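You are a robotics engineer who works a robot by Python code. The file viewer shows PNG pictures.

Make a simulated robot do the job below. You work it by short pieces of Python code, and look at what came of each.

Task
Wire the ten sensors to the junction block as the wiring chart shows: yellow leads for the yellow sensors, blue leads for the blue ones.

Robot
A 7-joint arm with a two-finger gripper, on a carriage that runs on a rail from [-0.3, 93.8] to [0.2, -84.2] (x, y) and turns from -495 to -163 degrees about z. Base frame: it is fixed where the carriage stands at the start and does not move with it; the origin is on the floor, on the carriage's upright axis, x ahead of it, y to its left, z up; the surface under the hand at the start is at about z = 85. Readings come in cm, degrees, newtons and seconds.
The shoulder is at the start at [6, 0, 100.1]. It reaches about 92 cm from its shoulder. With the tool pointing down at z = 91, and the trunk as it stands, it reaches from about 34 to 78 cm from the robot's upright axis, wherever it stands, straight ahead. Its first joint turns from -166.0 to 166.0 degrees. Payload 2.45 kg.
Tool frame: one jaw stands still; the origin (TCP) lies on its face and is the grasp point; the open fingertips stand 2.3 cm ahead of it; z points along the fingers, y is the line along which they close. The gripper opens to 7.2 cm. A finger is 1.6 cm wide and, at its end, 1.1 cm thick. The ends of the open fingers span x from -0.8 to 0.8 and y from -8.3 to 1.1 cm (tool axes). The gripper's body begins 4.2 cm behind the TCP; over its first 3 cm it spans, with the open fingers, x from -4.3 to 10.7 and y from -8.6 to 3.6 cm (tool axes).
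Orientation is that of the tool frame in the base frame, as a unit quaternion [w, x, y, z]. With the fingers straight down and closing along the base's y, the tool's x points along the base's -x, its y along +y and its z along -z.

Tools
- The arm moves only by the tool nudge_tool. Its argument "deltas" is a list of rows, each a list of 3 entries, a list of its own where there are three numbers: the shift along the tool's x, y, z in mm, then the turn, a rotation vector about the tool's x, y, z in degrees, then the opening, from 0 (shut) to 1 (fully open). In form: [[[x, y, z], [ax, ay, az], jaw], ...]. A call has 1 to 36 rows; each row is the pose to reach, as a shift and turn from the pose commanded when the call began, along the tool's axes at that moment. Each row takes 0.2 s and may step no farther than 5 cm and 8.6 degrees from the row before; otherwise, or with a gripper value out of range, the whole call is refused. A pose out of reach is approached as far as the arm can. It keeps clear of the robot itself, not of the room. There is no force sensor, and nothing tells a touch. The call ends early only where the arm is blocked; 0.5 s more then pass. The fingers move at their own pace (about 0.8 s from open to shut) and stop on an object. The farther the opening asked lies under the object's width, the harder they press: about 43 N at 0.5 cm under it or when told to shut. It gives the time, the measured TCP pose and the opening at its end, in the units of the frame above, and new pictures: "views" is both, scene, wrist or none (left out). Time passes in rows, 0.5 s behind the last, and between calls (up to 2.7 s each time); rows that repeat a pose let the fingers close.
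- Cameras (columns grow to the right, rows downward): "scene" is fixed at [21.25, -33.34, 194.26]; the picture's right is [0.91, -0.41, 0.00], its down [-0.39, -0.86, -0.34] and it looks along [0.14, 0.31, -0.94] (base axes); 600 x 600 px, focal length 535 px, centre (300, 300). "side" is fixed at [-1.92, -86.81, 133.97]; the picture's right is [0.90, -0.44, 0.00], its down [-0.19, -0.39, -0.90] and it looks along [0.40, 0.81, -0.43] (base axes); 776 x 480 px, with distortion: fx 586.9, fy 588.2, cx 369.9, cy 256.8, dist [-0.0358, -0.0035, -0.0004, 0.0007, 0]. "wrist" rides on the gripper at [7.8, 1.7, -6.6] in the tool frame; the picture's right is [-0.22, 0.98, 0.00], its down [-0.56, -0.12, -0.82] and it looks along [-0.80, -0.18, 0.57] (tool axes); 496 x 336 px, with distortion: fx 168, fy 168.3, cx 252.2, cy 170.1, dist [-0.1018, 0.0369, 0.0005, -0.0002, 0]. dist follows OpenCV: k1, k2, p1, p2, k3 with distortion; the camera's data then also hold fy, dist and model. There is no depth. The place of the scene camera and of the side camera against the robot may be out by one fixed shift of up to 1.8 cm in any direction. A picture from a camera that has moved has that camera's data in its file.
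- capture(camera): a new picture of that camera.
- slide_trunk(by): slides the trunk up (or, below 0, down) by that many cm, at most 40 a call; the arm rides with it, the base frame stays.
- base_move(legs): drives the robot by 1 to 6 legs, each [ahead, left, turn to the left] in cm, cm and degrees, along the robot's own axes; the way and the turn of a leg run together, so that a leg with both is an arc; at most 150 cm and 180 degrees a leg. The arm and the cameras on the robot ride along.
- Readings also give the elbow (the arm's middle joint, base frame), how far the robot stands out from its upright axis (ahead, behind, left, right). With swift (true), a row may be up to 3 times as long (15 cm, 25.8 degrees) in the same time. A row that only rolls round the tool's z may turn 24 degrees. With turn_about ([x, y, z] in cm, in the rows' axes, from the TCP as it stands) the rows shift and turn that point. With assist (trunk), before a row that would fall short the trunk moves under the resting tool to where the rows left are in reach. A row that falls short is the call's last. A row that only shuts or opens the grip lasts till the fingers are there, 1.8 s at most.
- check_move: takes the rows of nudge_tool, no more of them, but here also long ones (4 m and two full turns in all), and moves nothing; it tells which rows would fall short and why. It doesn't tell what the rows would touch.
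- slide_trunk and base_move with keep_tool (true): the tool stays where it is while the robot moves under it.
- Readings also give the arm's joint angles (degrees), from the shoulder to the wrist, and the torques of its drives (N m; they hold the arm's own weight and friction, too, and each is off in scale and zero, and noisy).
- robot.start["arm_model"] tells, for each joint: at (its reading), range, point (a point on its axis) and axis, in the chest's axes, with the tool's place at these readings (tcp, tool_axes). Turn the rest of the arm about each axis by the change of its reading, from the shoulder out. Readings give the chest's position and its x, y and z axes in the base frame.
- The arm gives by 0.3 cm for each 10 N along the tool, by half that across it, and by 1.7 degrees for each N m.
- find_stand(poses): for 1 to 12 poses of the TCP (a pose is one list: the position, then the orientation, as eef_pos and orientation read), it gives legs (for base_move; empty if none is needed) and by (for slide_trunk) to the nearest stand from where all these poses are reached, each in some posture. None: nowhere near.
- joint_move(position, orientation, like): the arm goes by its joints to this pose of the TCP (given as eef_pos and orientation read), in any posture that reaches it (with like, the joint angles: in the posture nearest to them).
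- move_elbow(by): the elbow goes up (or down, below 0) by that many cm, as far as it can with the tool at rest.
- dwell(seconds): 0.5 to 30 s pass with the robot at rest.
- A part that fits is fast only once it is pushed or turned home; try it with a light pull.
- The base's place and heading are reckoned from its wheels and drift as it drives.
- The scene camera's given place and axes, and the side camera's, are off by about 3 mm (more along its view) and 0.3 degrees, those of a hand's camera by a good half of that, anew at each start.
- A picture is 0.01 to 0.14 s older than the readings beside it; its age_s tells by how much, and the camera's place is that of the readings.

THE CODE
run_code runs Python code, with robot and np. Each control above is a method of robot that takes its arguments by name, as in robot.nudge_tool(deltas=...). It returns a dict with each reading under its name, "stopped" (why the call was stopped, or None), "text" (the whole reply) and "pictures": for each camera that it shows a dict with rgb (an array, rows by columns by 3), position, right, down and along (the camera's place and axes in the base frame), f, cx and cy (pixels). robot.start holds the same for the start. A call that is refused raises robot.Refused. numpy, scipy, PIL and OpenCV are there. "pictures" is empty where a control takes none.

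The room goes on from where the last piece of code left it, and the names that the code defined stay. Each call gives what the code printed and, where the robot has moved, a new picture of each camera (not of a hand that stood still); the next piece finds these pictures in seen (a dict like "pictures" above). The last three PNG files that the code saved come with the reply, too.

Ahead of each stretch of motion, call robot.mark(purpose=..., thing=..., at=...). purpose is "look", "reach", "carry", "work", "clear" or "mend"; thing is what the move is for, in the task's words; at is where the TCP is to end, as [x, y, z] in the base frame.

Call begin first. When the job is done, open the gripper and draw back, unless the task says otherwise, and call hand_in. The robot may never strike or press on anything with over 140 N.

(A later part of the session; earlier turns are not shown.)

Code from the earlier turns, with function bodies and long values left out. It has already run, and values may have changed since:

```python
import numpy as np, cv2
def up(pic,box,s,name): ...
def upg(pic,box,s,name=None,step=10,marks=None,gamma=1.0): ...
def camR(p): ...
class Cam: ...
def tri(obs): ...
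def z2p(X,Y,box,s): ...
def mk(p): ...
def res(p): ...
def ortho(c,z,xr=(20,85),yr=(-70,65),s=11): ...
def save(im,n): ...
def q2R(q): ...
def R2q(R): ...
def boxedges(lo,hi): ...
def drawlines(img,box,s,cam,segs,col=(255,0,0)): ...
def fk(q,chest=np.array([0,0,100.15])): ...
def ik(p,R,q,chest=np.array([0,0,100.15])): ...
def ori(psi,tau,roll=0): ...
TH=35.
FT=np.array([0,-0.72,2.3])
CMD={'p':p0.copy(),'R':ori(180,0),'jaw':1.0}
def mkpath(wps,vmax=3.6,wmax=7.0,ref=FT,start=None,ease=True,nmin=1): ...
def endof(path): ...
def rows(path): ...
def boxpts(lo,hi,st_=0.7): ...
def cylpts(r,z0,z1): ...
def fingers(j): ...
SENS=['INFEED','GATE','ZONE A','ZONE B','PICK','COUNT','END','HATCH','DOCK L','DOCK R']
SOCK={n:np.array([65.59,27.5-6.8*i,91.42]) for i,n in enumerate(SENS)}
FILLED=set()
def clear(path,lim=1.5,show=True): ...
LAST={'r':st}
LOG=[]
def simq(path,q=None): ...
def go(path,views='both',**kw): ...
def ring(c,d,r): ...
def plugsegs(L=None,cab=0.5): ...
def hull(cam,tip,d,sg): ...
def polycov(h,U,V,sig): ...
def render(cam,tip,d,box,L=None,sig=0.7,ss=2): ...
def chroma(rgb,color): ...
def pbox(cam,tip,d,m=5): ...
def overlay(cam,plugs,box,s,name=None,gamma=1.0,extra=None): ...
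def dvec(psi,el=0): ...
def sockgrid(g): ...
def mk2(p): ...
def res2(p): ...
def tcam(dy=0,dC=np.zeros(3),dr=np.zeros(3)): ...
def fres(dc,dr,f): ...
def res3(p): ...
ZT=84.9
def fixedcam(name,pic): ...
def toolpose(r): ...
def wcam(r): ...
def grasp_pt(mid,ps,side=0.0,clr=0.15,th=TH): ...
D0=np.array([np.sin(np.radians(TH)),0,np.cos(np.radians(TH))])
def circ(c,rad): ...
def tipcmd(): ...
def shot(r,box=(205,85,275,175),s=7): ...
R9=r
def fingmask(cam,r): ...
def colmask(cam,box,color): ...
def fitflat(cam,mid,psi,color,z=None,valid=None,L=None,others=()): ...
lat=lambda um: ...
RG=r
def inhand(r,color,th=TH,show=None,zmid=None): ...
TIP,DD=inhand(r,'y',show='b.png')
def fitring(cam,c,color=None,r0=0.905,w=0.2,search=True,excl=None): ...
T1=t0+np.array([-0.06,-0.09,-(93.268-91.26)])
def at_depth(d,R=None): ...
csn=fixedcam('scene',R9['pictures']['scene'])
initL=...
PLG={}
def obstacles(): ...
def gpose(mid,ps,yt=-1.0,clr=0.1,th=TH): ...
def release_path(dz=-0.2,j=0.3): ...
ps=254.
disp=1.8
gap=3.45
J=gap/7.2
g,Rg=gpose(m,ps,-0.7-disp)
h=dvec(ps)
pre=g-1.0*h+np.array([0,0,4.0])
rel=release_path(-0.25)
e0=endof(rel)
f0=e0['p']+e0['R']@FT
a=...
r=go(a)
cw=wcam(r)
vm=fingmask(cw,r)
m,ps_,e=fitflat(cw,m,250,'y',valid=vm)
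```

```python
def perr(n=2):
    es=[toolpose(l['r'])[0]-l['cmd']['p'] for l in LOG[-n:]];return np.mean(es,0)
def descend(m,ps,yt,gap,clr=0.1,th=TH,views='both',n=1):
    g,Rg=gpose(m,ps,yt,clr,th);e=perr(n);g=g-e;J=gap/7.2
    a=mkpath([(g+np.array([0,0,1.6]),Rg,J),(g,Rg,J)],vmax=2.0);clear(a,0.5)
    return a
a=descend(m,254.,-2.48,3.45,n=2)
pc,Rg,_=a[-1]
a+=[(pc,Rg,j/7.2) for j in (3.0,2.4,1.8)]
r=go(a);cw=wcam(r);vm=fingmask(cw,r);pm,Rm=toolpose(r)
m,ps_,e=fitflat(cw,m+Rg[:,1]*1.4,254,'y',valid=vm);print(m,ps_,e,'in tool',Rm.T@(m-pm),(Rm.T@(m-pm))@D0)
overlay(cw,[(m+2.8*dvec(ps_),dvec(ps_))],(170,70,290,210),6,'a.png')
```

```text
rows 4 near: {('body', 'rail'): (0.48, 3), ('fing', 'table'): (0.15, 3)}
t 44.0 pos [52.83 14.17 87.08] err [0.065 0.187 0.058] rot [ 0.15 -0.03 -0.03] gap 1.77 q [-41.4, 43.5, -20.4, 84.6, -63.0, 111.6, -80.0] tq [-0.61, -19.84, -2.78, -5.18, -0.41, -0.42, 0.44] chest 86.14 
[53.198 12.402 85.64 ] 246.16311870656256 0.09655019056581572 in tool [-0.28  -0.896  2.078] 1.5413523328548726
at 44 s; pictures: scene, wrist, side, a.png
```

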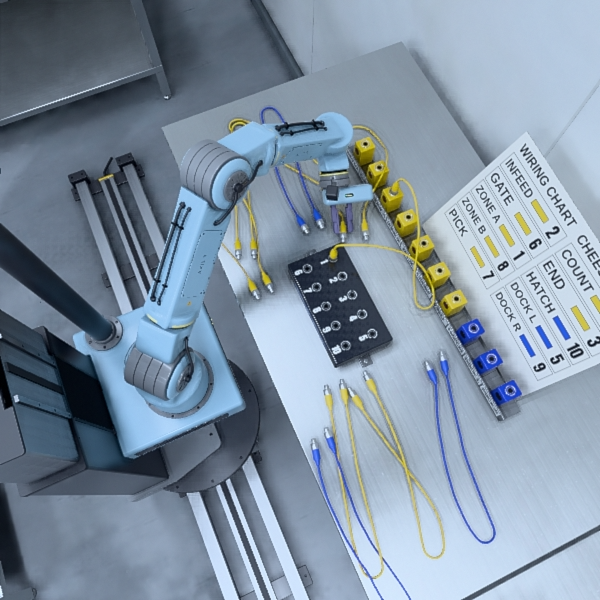

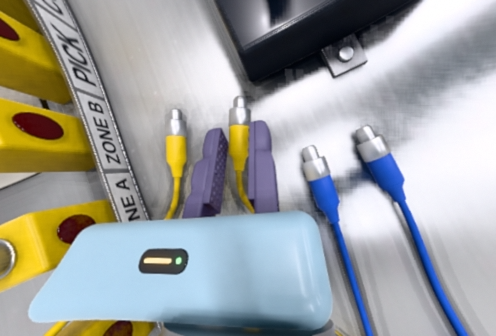

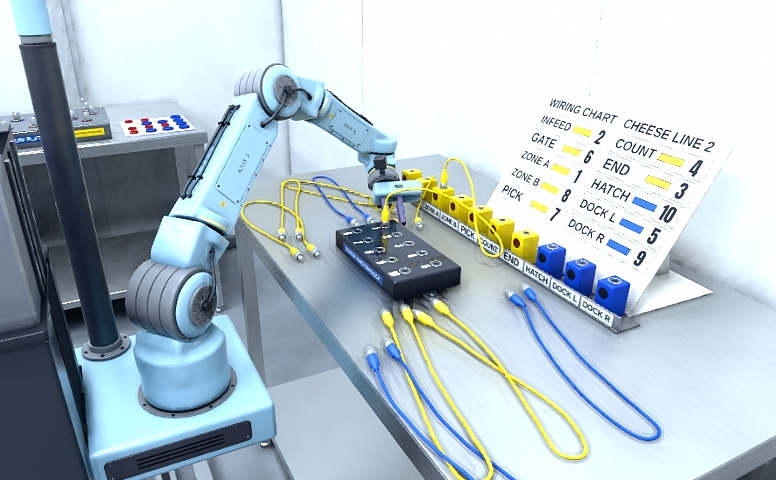

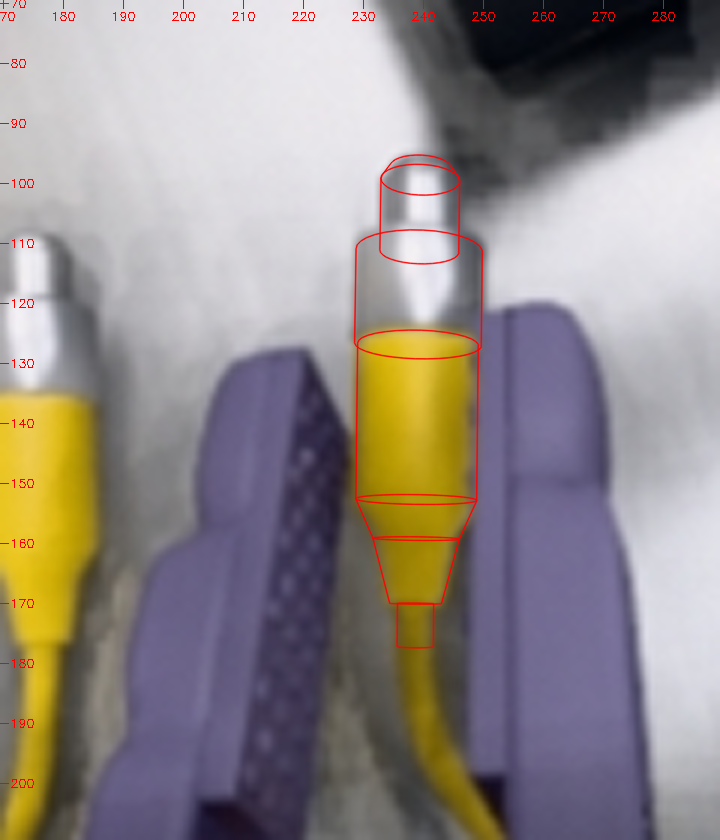

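```python
def grip(color,dp=np.zeros(3),th=TH,show='b.png'):
    global TIP,DD,RG
    pc=CMD['p']+dp;R_=CMD['R']
    r=go([(pc,R_,CMD['jaw']*0.9),(pc,R_,0),(pc,R_,0)] if np.linalg.norm(dp)>0 else [(pc,R_,0),(pc,R_,0)]);RG=r
    TIP,DD=inhand(r,color,th,show=show);print('TIP',TIP)
    assert 1.25<r['finger_gap']<1.47
def hover_look(name,color=None,others=(),side=True):
    global HOV
    r=LAST['r'];cw=wcam(r);pm,Rm=toolpose(r);tip=pm+Rm@TIP
    al=np.zeros(cw.rgb.shape[:2]);bx=pbox(cw,tip,Rm@DD);al[bx[1]:bx[3],bx[0]:bx[2]]=render(cw,tip,Rm@DD,bx)[1]
    ex_=fingmask(cw,r)*(al<0.02);HOV={'tip':tip,'cmdtip':tipcmd(),'name':name}
    for n in (name,)+tuple(others):
        o=fitring(cw,SOCK[n],excl=ex_)
        if o: print(' ',n,o[0],'d',(o[0]-SOCK[n])[:2],'r',round(o[1],3),'e',round(o[2],1));HOV[n]=o[0]
    y=Rm[:,1];f=np.cross(y,[0,0,1.])
    if name in HOV: dd=HOV[name]-tip;print('tip',tip,'socket-tip',dd,'lat',round(dd@y,3),'depth',round(dd@f,3))
    ex=[circ(HOV.get(n,SOCK[n]),0.9) for n in (name,)+tuple(others)]
    a_=overlay(cw,[(tip,Rm@DD)],(185,35,295,160),6,extra=ex,gamma=0.8)
    if side:
        cs_=fixedcam('side',robot.capture(camera='side')['pictures']['side']);u=cs_.proj(tip).astype(int);bx=(u[0]-17,u[1]-31,u[0]+17,u[1]+19)
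        a_=np.hstack([a_,overlay(cs_,[(tip,Rm@DD)],bx,15,extra=[circ(HOV.get(name,SOCK[name]),0.9)]),upg(cs_.rgb,bx,15)])
    save(a_,'a.png')
grip('y',np.array([0,0,-0.08]))
tip0=tipcmd();S=SOCK['INFEED'];Ri=ori(205,-TH)
a=mkpath([(tip0+np.array([-0.3,1.2,4.5]),ori(254,52),0),((54,22,95),ori(243,22),0),((59.5,34,96),ori(222,-14),0),((64.3,31,95.2),ori(208,-31),0),(S+np.array([0,0,2.2]),Ri,0)],ref=TIP)
clear(a);print(simq(a)[-1]);print(robot.check_move(deltas=rows(a))['text'])
robot.mark(purpose='carry',thing='yellow lead, plug to sensor INFEED',at=[float(v) for v in S-np.array([0,0,1.0])-Ri@TIP])
r=go(a);hover_look('INFEED')
```

```text
t 45.3 pos [52.83 14.17 87.08] err [0.065 0.187 0.138] rot [ 0.22 -0.29  0.01] gap 1.34 q [-41.4, 43.5, -20.4, 84.7, -63.0, 111.4, -79.8] tq [-0.27, -18.23, -2.97, -4.68, -0.23, -0.51, 0.52] chest 86.13 
in hand mid [-0.26  -0.802  2.188] dir [ 0.576 -0.008  0.817] e 0.09
TIP [ 1.354 -0.7    4.476]
rows 19 near: {('body', 'rail'): (0.92, 0), ('body', 's_GATE'): (0.91, 0), ('fing', 'table'): (0.93, 0)}
[-37.652  28.725 -19.014  82.177   5.857  41.963 -22.681]
every row is in reach
t 49.7 pos [64.42 27.69 97.86] err [ 0.158  0.162 -0.094] rot [-0.16 -0.09  0.13] gap 1.34 q [-37.6, 28.8, -18.8, 82.1, 5.4, 41.8, -22.3] tq [-0.4, -19.73, -2.89, -8.59, -0.1, -0.86, 0.3] chest 86.15 
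  INFEED [65.757 27.646 91.31 ] d [-0.123  0.136] r 0.88 e 19.7
tip [65.958 27.618 93.4  ] socket-tip [-0.201  0.028 -2.09 ] lat 0.119 depth -0.171
at 50 s; pictures: scene, wrist, side, b.png, a.png
```

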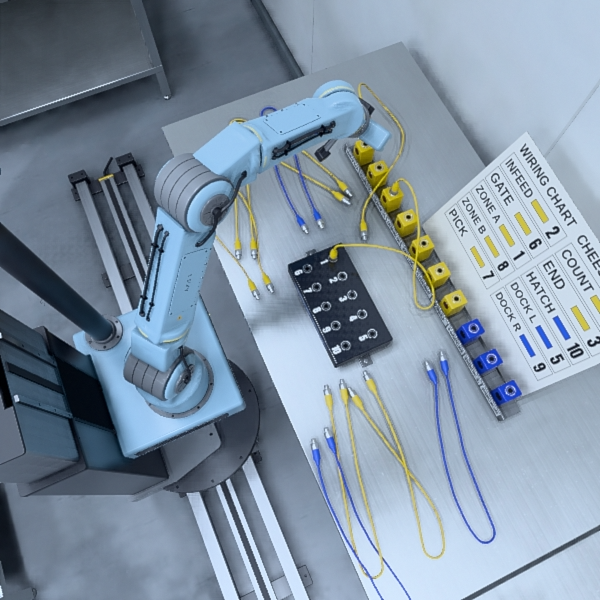

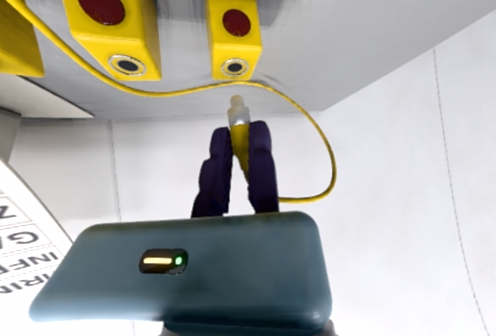

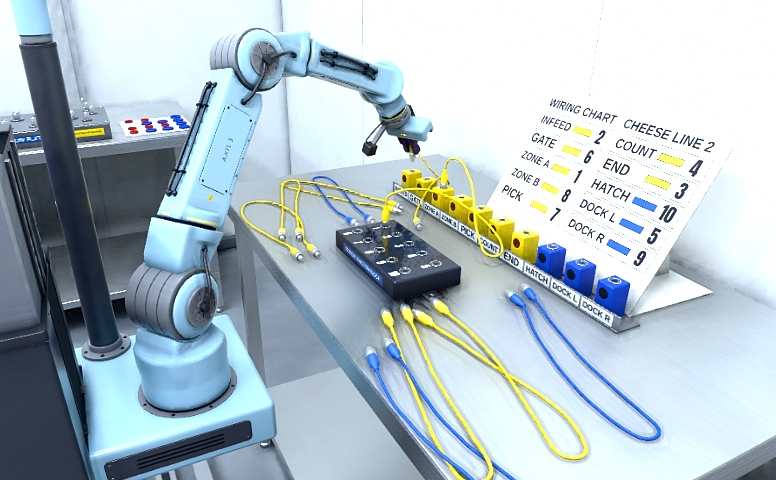

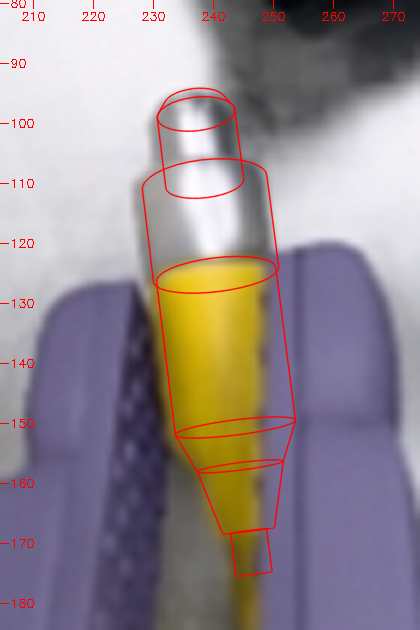

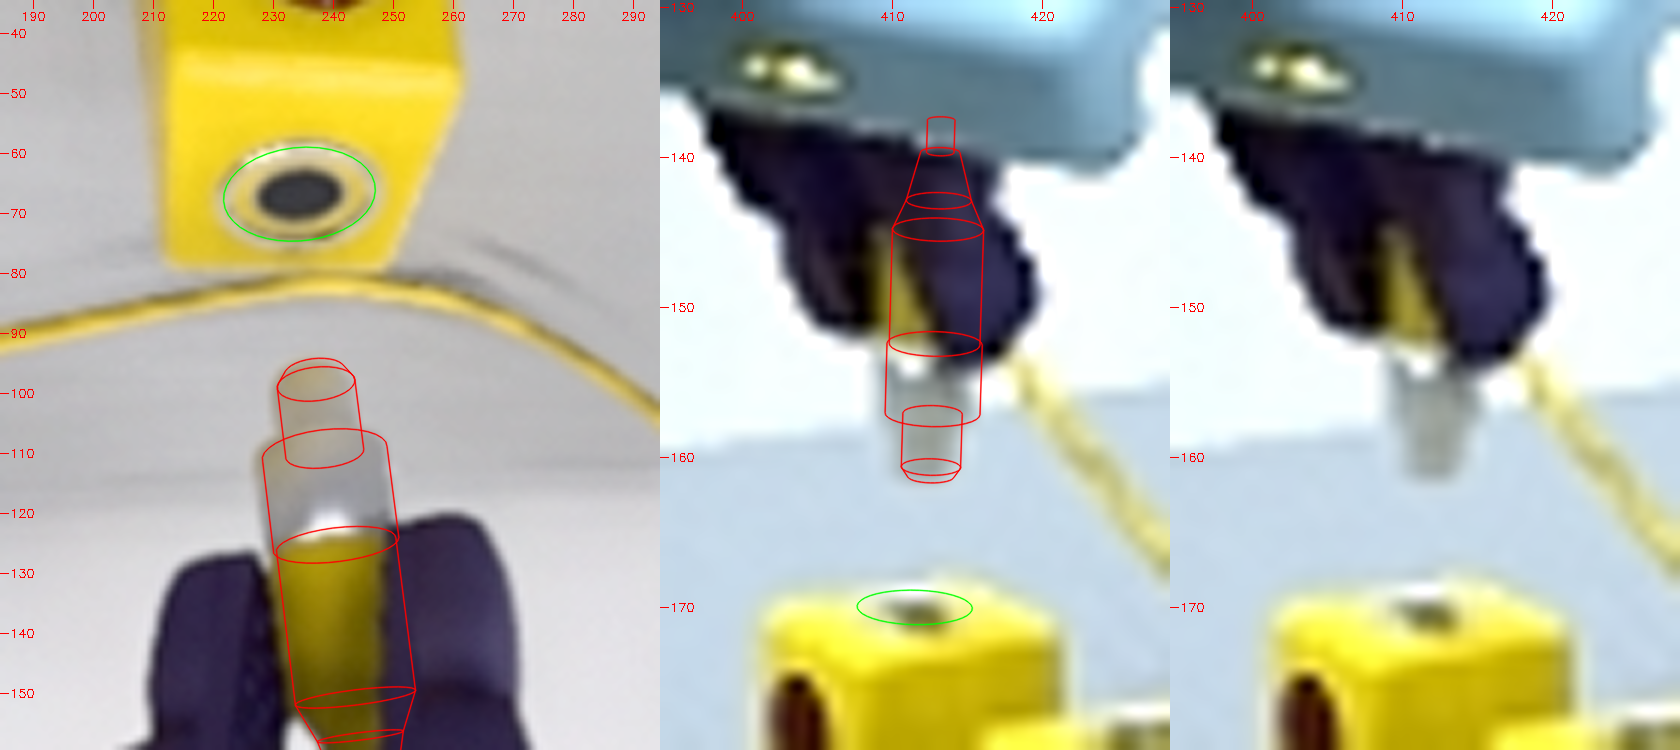

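```python
def inhand(r,color,th=TH,show=None,zmid=None):
    cw=wcam(r);pm,Rm=toolpose(r);vm=fingmask(cw,r)
    d0=np.array([np.sin(np.radians(th)),0,np.cos(np.radians(th))]);m0=pm+Rm@(np.array([0,-0.7,2.3])-0.4*d0);dd=Rm@d0
    m,ps,e=fitflat(cw,m0,np.degrees(np.arctan2(dd[1],dd[0])),color,valid=vm,z=zmid)
    mt=Rm.T@(m-pm);dt=Rm.T@dvec(ps);n_=np.array([d0[2],0,-d0[0]]);Ct=Rm.T@(cw.C-pm)
    aa=float(np.clip(0.8*(mt[1]+0.752)/0.21,-0.3,0.3))
    print('in hand mid',mt,'dir',dt,'e',round(e,2),'tcp z',pm[2].round(2),'n',(mt@n_).round(2),'depth corr',round(aa,2),'axial',(mt@d0).round(2))
    mt=Ct+(mt-Ct)*(1+aa/((Ct-mt)@n_))
    dt[1]=0;dt/=np.linalg.norm(dt);mt[1]=-0.72
    if show: overlay(cw,[(pm+Rm@(mt+2.8*dt),Rm@dt)],(205,80,275,185),5,show)
    return mt+2.8*dt,dt
TIP,DD=inhand(RG,'y');print(TIP)
def insert(name,what,lat=None,dep=None,zs=None):
    global T1
    r=LAST['r'];pm,Rm=toolpose(r);tip=pm+Rm@TIP;S=HOV.get(name,SOCK[name]).copy();y=Rm[:,1];f=np.cross(y,[0,0,1.]);dd=S-tip
    lat=dd@y if lat is None else lat;dep=dd@f if dep is None else dep;print('corr lat %.2f dep %.2f dz %.2f'%(lat,dep,dd[2]))
    T1=tipcmd()+lat*y+dep*f+np.array([0,0,dd[2]]);R_=CMD['R']
    a=mkpath([(T1+np.array([0,0,0.7]),R_,0),(T1+np.array([0,0,-0.55]),R_,0)],ref=TIP,vmax=0.9)
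    r=go(a,views='wrist');ims=[shot(r,s=6)];pm,Rm=toolpose(r);d=S[2]-(pm+Rm@TIP)[2];print('depth',round(d,2))
    ok=False
    if d>0.22:
        robot.mark(purpose='work',thing=what+', push home and try with a light pull',at=[float(v) for v in at_depth(1.0,R_)[0]])
        r=go([at_depth(x,R_) for x in (0.95,1.35,1.7,1.75)],views='wrist');ims.append(shot(r,s=6));pm,Rm=toolpose(r);d=S[2]-(pm+Rm@TIP)[2];print('depth',round(d,2))
        if d>0.75:
            r=go([at_depth(x,R_) for x in (1.25,0.8)],views='wrist');ims.append(shot(r,s=6));pm,Rm=toolpose(r);d=S[2]-(pm+Rm@TIP)[2];print('depth',round(d,2));ok=True;FILLED.add(name)
    save(np.hstack(ims),'a.png');return ok
insert('INFEED','yellow lead at INFEED')
```

```text
in hand mid [-0.26  -0.802  2.188] dir [ 0.576 -0.008  0.817] e 0.09 tcp z 87.11 n -1.47 depth corr -0.19 axial 1.64
[ 1.484 -0.72   4.333]
corr lat 0.14 dep 0.02 dz -2.13
t 51.0 pos [64.21 27.68 95.33] err [-0.01   0.018  0.061] rot [-0.05 -0.43  0.03] gap 1.34 q [-37.2, 29.7, -17.7, 85.2, 7.4, 36.6, -21.6] tq [-1.08, -17.39, -2.55, -5.12, -0.09, -0.18, 0.34] chest 86.15 
   tip [65.665 27.579 90.955] camz 96.23
depth 0.36
t 51.9 pos [64.22 27.63 94.74] err [-0.    -0.032  0.671] rot [ 0.14 -0.76  0.06] gap 1.34 q [-36.9, 29.9, -17.2, 86.3, 8.3, 34.6, -21.6] tq [0.91, -10.84, -2.15, -0.99, -0.17, 0.51, 0.35] chest 86.16 
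   tip [65.676 27.625 90.29 ] camz 95.459
depth 1.02
t 52.5 pos [64.27 27.65 94.76] err [ 0.05  -0.012 -0.259] rot [-0.12 -0.08  0.02] gap 1.34 q [-36.9, 30.0, -17.3, 85.6, 7.7, 36.2, -21.6] tq [-0.29, -21.24, -3.29, -9.41, -0.07, -1.08, 0.21] chest 86.11 
   tip [65.706 27.56  90.315] camz 95.668
depth 1.0
at 53 s; pictures: scene, wrist, side, a.png
```

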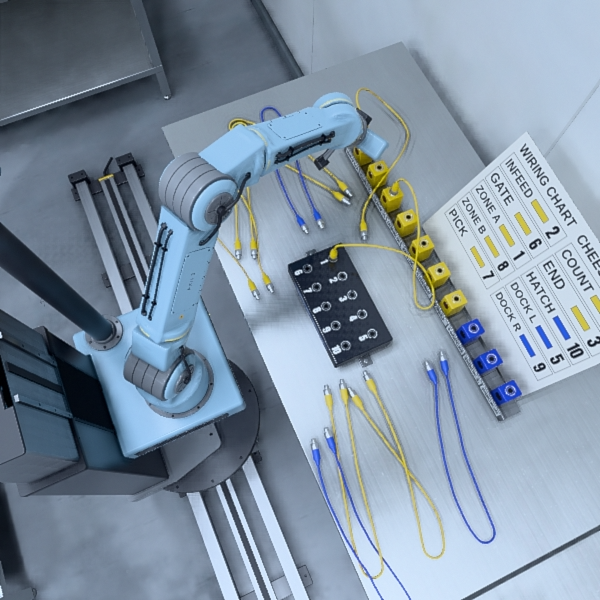

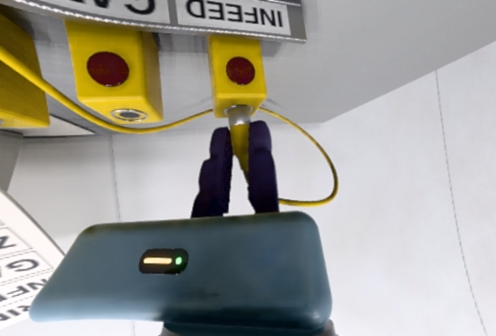

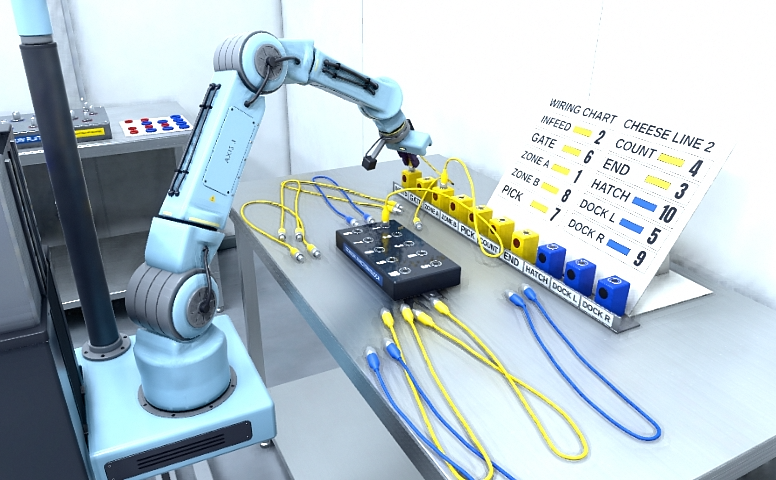

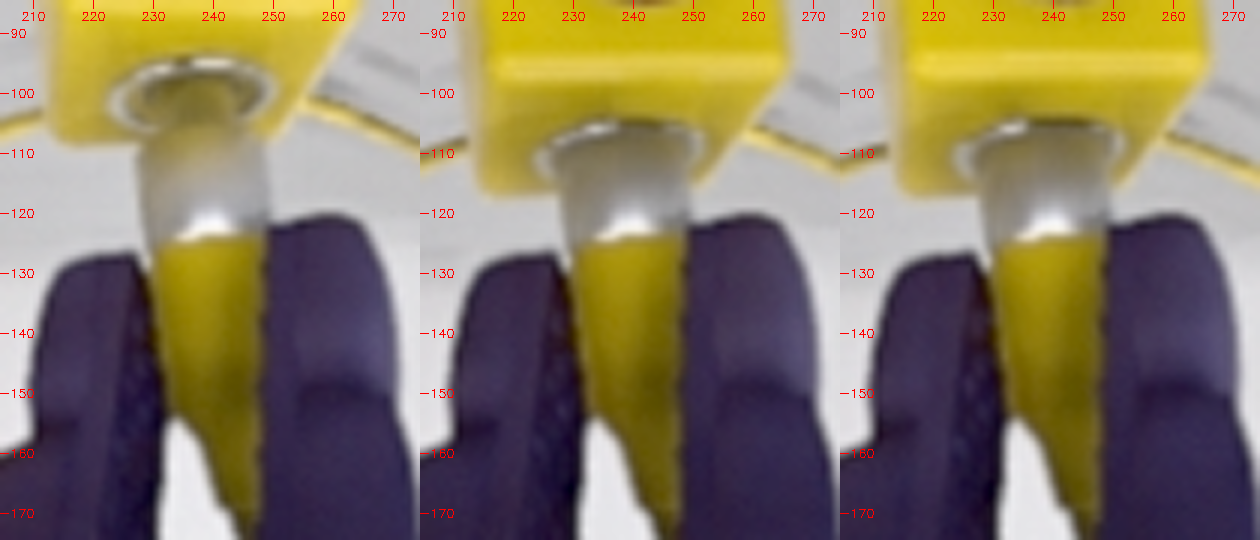

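```python
def scenecam(): return fixedcam('scene',robot.capture(camera='scene')['pictures']['scene'])
csn=scenecam()
m,ps,e=fitflat(csn,(57.8,10.9),250,'y');print(m,ps,e);m=m+np.array([-0.1,-0.2,0])
save(ortho(csn,85.6,xr=(38,80),yr=(-20,45),s=20),'a.png')
for ps_,disp in ((254,4.6),(258,4.2),(258,4.6)):
    gap=disp+0.7+0.95;g,Rg=gpose(m,ps_,-0.7-disp);print(ps_,disp,g,end=' ');clear([(g-Rg@FT,Rg,gap/7.2)])
```

```text
[57.762 11.065 85.64 ] 250.93225711392205 0.24013854718093627
254 4.6 [53.149 11.743 85.655] rows 1 near: {('body', 'rail'): (0.26, 0), ('body', 's_GATE'): (0.77, 0), ('body', 's_ZONE A'): (1.44, 0), ('fing', 'table'): (0.1, 0), ('fing', 'rail'): (1.49, 0)}
258 4.2 [53.49  11.342 85.655] rows 1 near: {('body', 'rail'): (0.27, 0), ('body', 's_GATE'): (0.77, 0), ('body', 's_ZONE A'): (1.46, 0), ('fing', 'table'): (0.1, 0)}
258 4.6 [53.099 11.426 85.655] rows 1 near: {('body', 'rail'): (0.64, 0), ('body', 's_GATE'): (1.13, 0), ('fing', 'table'): (0.1, 0)}
at 53 s; pictures: a.png
```

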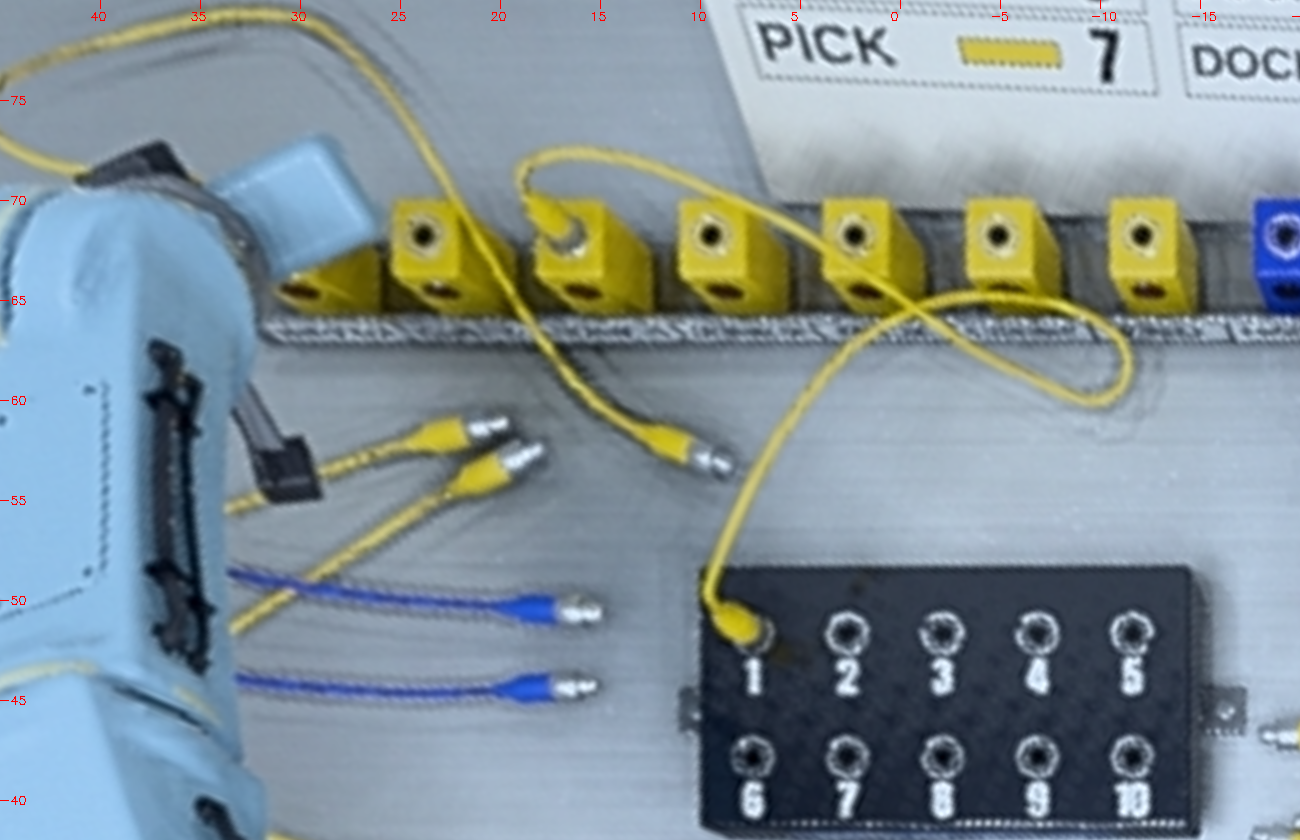

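```python
ps=256.;disp=4.4;gap=disp+1.7;J=gap/7.2;g,Rg=gpose(m,ps,-0.7-disp);h=dvec(ps)
pre=g-1.0*h+np.array([0,0,4.0])
rel=release_path(-0.25);e0=endof(rel);f0=e0['p']+e0['R']@FT
a=mkpath([(f0-3.0*e0['R'][:,2]+np.array([0,0,0.6]),e0['R'],0.3),((58.5,21,97),ori(222,-3),0.5),((54,14.5,94),ori(245,37),J),(pre,Rg,J)],start=e0)
clear(a[2:]);print(robot.check_move(deltas=rows(rel+a))['text'])
robot.mark(purpose='clear',thing='yellow lead, plug in INFEED',at=[float(v) for v in a[2][0]])
r=go(rel,views='none')
robot.mark(purpose='reach',thing='second yellow lead, second plug',at=[float(v) for v in g-Rg@FT])
r=go(a);cw=wcam(r);vm=fingmask(cw,r)
m,ps_,e=fitflat(cw,m,250,'y',valid=vm);print(m,ps_,e)
overlay(cw,[(m+2.8*dvec(ps_),dvec(ps_))],(120,80,290,230),6,'a.png')
```

```text
rows 17 near: {}
every row is in reach
t 53.4 pos [64.12 28.04 94.72] err [ 0.048  0.061 -0.049] rot [-0.15  0.03  0.03] gap 2.13 q [-37.5, 30.0, -17.6, 85.6, 7.4, 36.3, -21.1] tq [0.39, -19.17, -3.6, -7.92, -0.17, -0.78, 0.3] chest 86.15 
t 57.5 pos [53.48 14.61 90.99] err [0.166 0.101 0.015] rot [-0.09  0.07 -0.14] gap 6.02 q [-41.8, 41.3, -20.4, 81.3, -68.2, 117.4, -86.8] tq [0.54, -21.72, -4.2, -6.93, -0.94, -0.34, 0.47] chest 86.15 
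[57.716 10.895 85.64 ] 248.3804539433954 0.10954193012495814
at 58 s; pictures: scene, wrist, side, a.png
```

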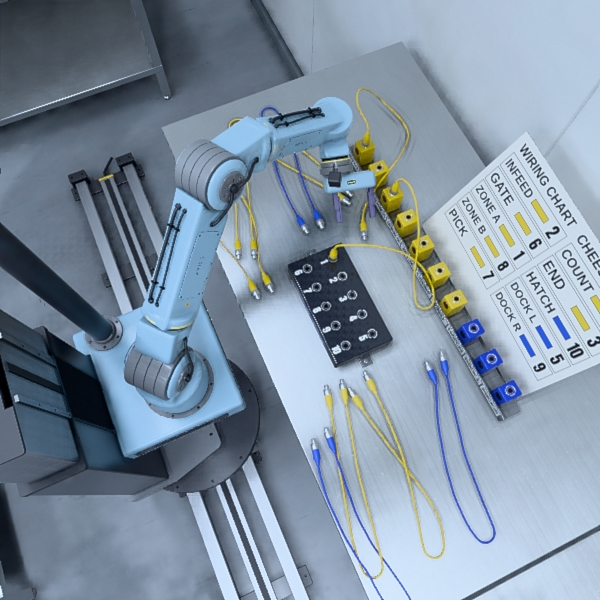

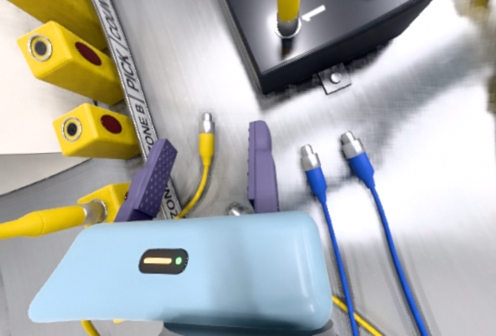

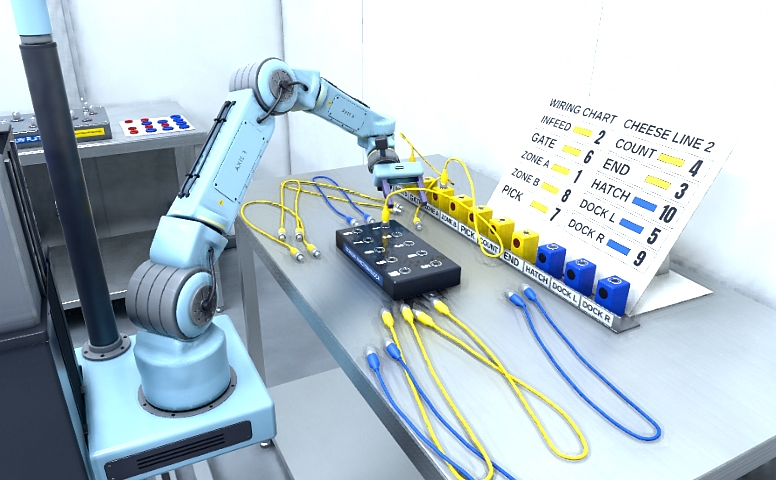

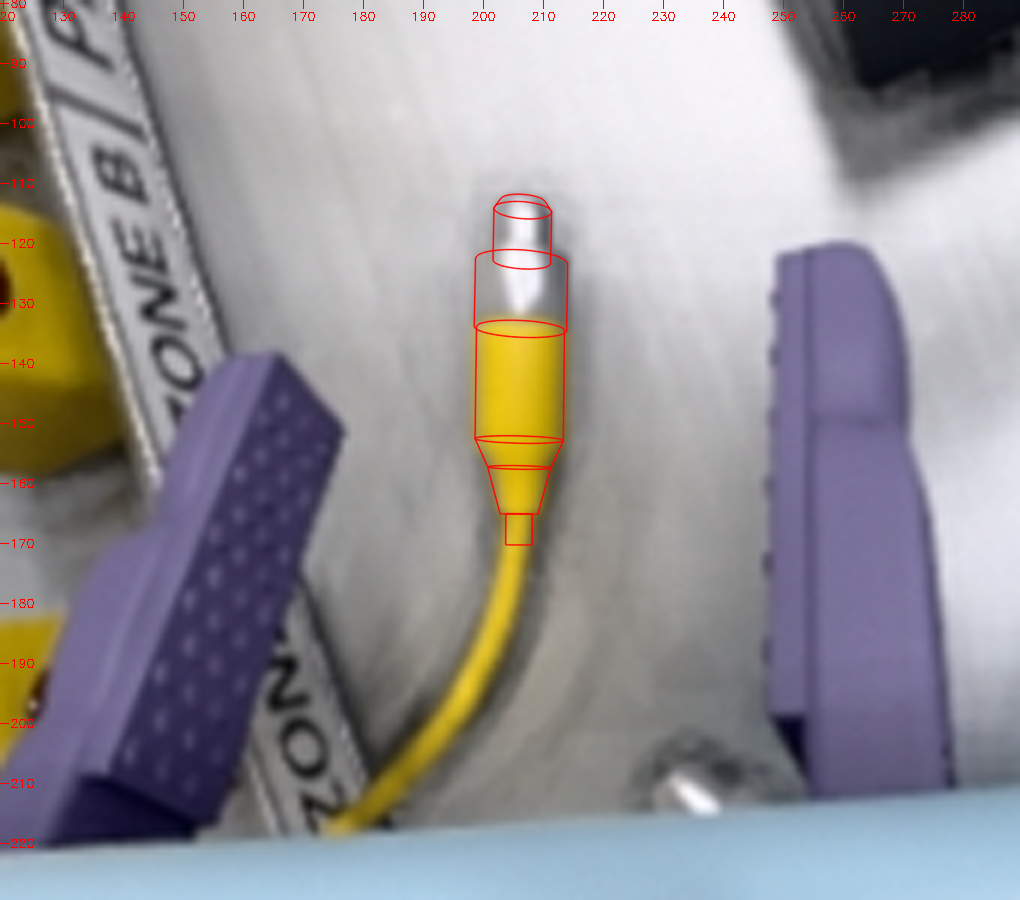

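```python
a=descend(m,256.,-5.0,gap,clr=0.22,n=2)
pc,Rg,_=a[-1]
a+=[(pc,Rg,j/7.2) for j in (5.5,4.7,3.9,3.1,2.4,1.85)]
r=go(a);cw=wcam(r);vm=fingmask(cw,r);pm,Rm=toolpose(r)
m,ps_,e=fitflat(cw,m+Rg[:,1]*4.1,250,'y',valid=vm,z=85.8);print(m,ps_,e,'in tool',Rm.T@(m-pm),(Rm.T@(m-pm))@D0)
overlay(cw,[(m+2.8*dvec(ps_),dvec(ps_))],(170,70,290,210),6,'a.png')
```

```text
rows 4 near: {('body', 'rail'): (0.25, 3), ('fing', 'table'): (0.28, 3)}
t 60.3 pos [53.17 13.65 87.02] err [-0.012  0.164 -0.137] rot [ 0.01  0.02 -0.03] gap 1.85 q [-40.0, 42.9, -18.3, 85.4, -64.9, 110.3, -79.6] tq [0.37, -21.23, -3.95, -6.14, -0.8, -0.12, 0.5] chest 86.15 
[55.39  12.965 85.8  ] 279.05328162330306 0.3895220191721492 in tool [-0.999 -2.425  0.764] 0.05261029444442251
at 60 s; pictures: scene, wrist, side, a.png
```

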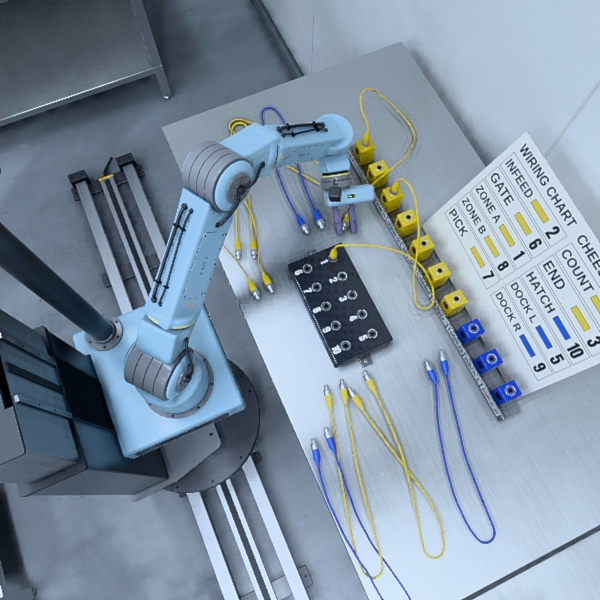

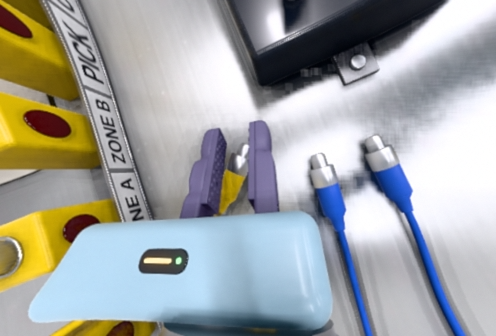

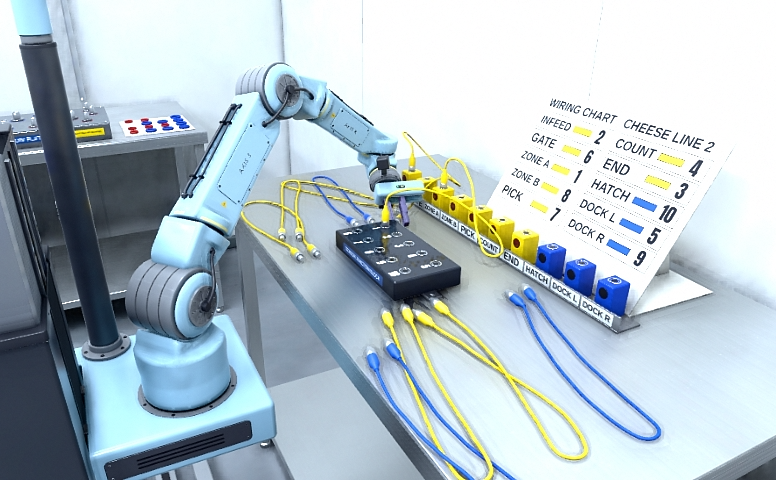

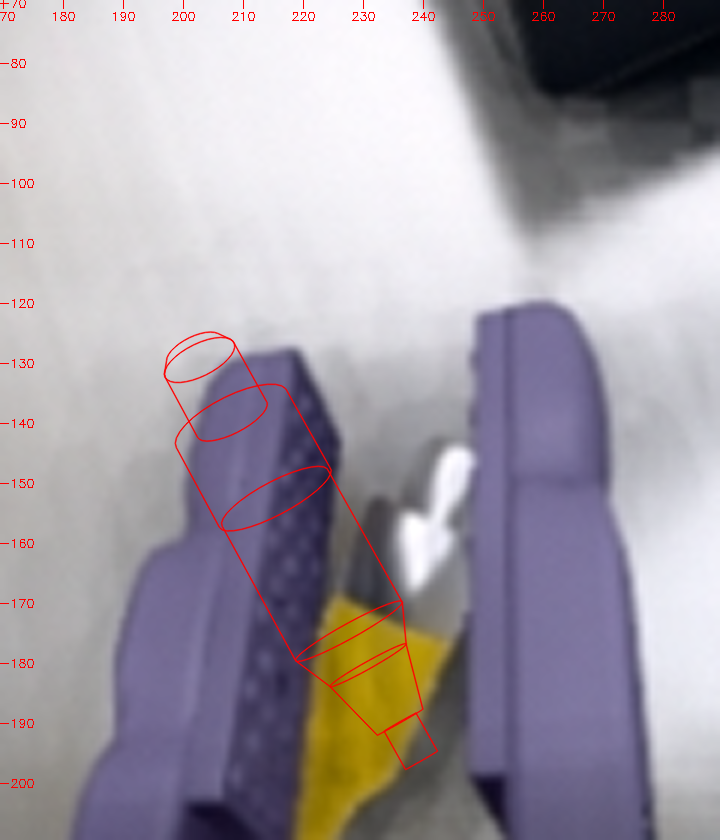

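```python
tp=cw.onz((245.5,143),85.8);cb=cw.onz((233.5,172.5),85.8);d_=(tp-cb)/np.linalg.norm(tp-cb);ps_=np.degrees(np.arctan2(d_[1],d_[0]))%360;print(tp,cb,ps_)
m,ps_,e=fitflat(cw,cb-0.7*d_,ps_,'y',valid=vm,z=85.75);print(m,ps_,e,'in tool',Rm.T@(m-pm),(Rm.T@(m-pm))@D0, 'FT',pm+Rm@FT)
overlay(cw,[(m+2.8*dvec(ps_),dvec(ps_))],(170,100,290,220),6,'a.png')
cs_=fixedcam('side',seen['side']);overlay(cs_,[(m+2.8*dvec(ps_),dvec(ps_))],(360,150,470,240),9,'b.png')
```

```text
[53.255 12.491 85.8  ] [54.772 14.056 85.8  ] 225.87967151331293
[55.046 14.571 85.75 ] 225.084541888422 0.09170524194753939 in tool [-1.886 -1.705 -0.417] -1.4234982089556807 FT [53.295 11.597 85.741]
at 60 s; pictures: a.png, b.png
```

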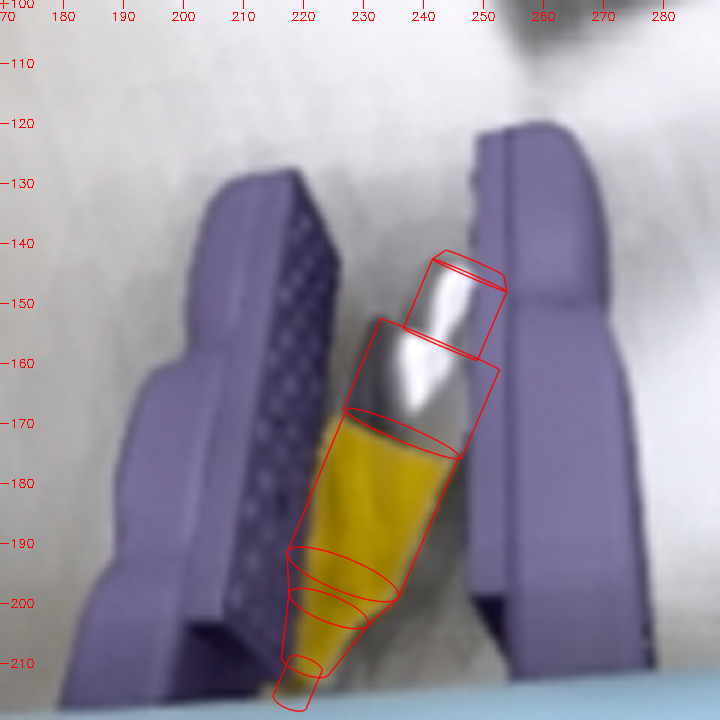

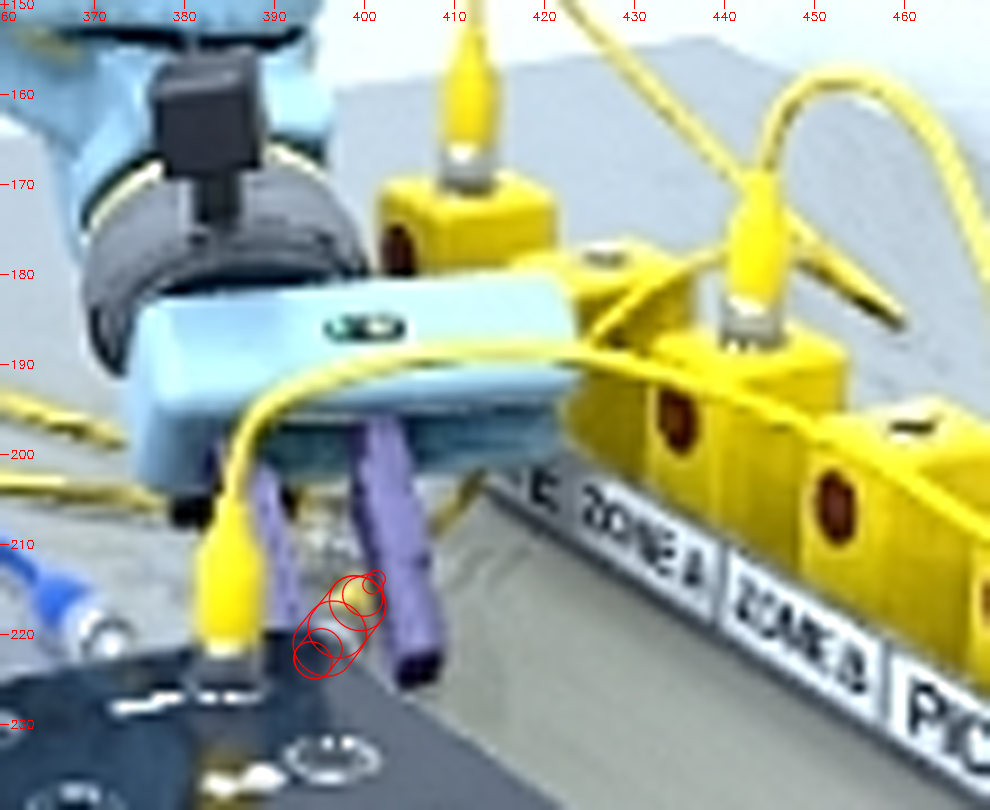

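```python
gap=2.5;J=gap/7.2;th=72
g,Rs=gpose(m,227.,-1.1,0.25,th);g=g-0.3*dvec(227)-perr(2)
f0=CMD['p']+CMD['R']@FT
a=mkpath([(f0+np.array([-0.2,0,1.8]),ori(255,52),J),((54,13.6,89.3),ori(238,30),J),(g+np.array([0,0,2.3]),Rs,J)],vmax=2.0)
clear(a,1.2);clear([(g-Rs@FT,Rs,J)],1.2);print(robot.check_move(deltas=rows(a))['text'])
robot.mark(purpose='mend',thing='second yellow lead, plug slid back by the rail: pinch it from above',at=[float(v) for v in g-Rs@FT])
r=go(a);cw=wcam(r);vm=fingmask(cw,r)
m,ps_,e=fitflat(cw,m,225,'y',valid=vm,z=85.75);print(m,ps_,e)
overlay(cw,[(m+2.8*dvec(ps_),dvec(ps_))],(170,50,300,200),6,'a.png')
```

```text
rows 10 near: {('body', 'rail'): (0.54, 0), ('body', 's_GATE'): (0.77, 0), ('fing', 'table'): (0.73, 0), ('body', 's_ZONE A'): (1.14, 2)}
rows 1 near: {('body', 's_ZONE A'): (0.61, 0), ('body', 'plug_ZONE A'): (1.13, 0), ('fing', 'table'): (0.34, 0)}
every row is in reach
t 62.5 pos [54.74 15.78 89.92] err [ 0.034  0.098 -0.051] rot [ 0.02  0.07 -0.  ] gap 2.49 q [-29.3, 33.8, -13.7, 82.8, -30.4, 95.8, -58.8] tq [0.72, -20.51, -2.43, -6.59, -0.2, -0.26, 0.34] chest 86.15 
[55.227 14.466 85.75 ] 225.0607331528734 0.07519809798789313
at 63 s; pictures: scene, wrist, side, a.png
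```

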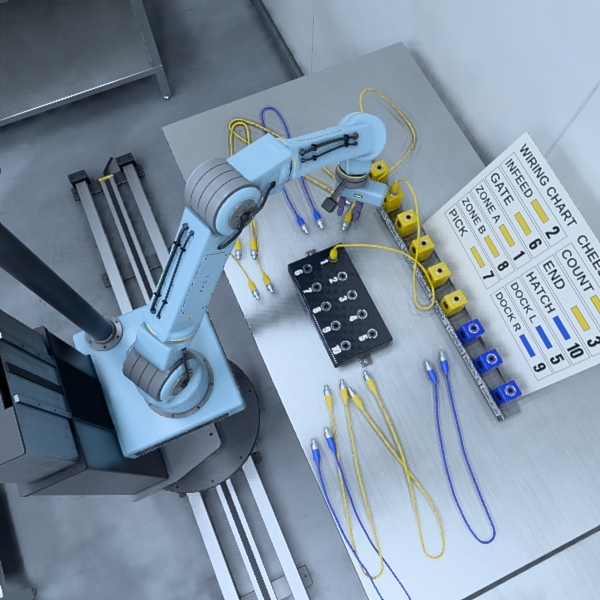

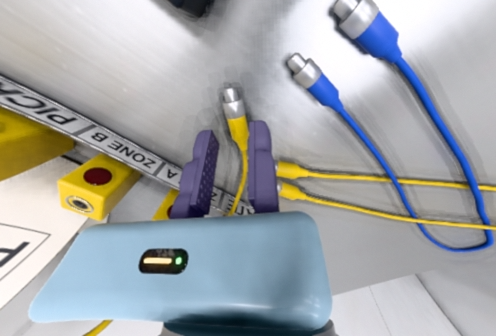

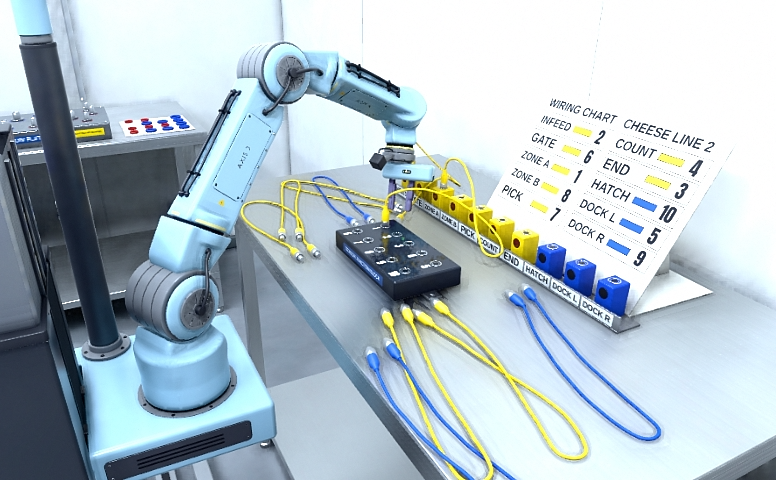

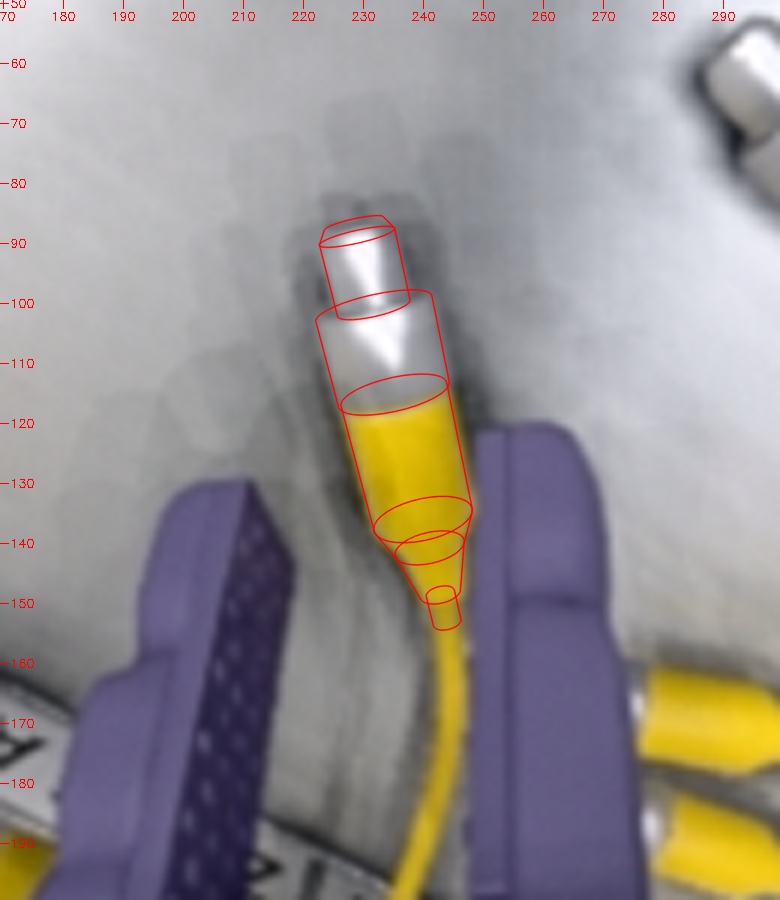

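```python
g,Rs=gpose(m,226.,-1.0,0.25,th);g=g-0.3*dvec(226)-perr(2);y=Rs[:,1]
a=mkpath([(g,Rs,J)],vmax=1.3);pc=a[-1][0]-0.2*y
a+=[(pc,Rs,0.2),(pc,Rs,0),(pc,Rs,0)]
r=go(a,views='wrist');assert 1.25<r['finger_gap']<1.47
f0=CMD['p']+CMD['R']@FT;Rn=ori(266,90-th);fn=np.array([54.0,9.7,f0[2]+0.03])
a=mkpath([(f0+np.array([-0.6,-1.2,0.9]),ori(232,90-th),0),((54.0,7.6,f0[2]+1.0),ori(255,90-th),0),(fn+np.array([0,-0.3,0.4]),Rn,0),(fn,Rn,0)],vmax=2.0)
clear(a,1.0)
J=1.85/7.2;y=Rn[:,1]
a+=[(a[-1][0]+0.1*y,Rn,J),(a[-1][0]+0.2*y,Rn,J)]
r=go(a);cw=wcam(r);vm=fingmask(cw,r);pm,Rm=toolpose(r)
m,ps_,e=fitflat(cw,fn,266,'y',valid=vm,z=85.75);print(m,ps_,e)
overlay(cw,[(m+2.8*dvec(ps_),dvec(ps_))],(170,50,300,200),6,'a.png')
```

```text
t 64.7 pos [55.26 15.36 87.58] err [ 0.105  0.007 -0.067] rot [ 0.05  0.13 -0.26] gap 1.32 q [-28.6, 35.6, -13.6, 83.9, -28.3, 92.2, -56.5] tq [-0.13, -20.46, -2.76, -6.64, -0.23, -0.19, 0.4] chest 86.15 
rows 9 near: {('body', 's_ZONE A'): (0.82, 0), ('fing', 'table'): (0.34, 8), ('fing', 'block'): (0.57, 6)}
t 67.2 pos [53.16 10.55 87.56] err [ 0.028  0.077 -0.117] rot [-0.08  0.02 -0.03] gap 1.77 q [-24.3, 27.0, -7.6, 98.9, -35.5, 72.9, -80.9] tq [-0.46, -17.82, -1.96, -6.93, -0.32, -0.38, 0.32] chest 86.15 
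[54.014  9.771 85.75 ] 257.46222506077476 0.09948037058962847
at 67 s; pictures: scene, wrist, side, a.png
```

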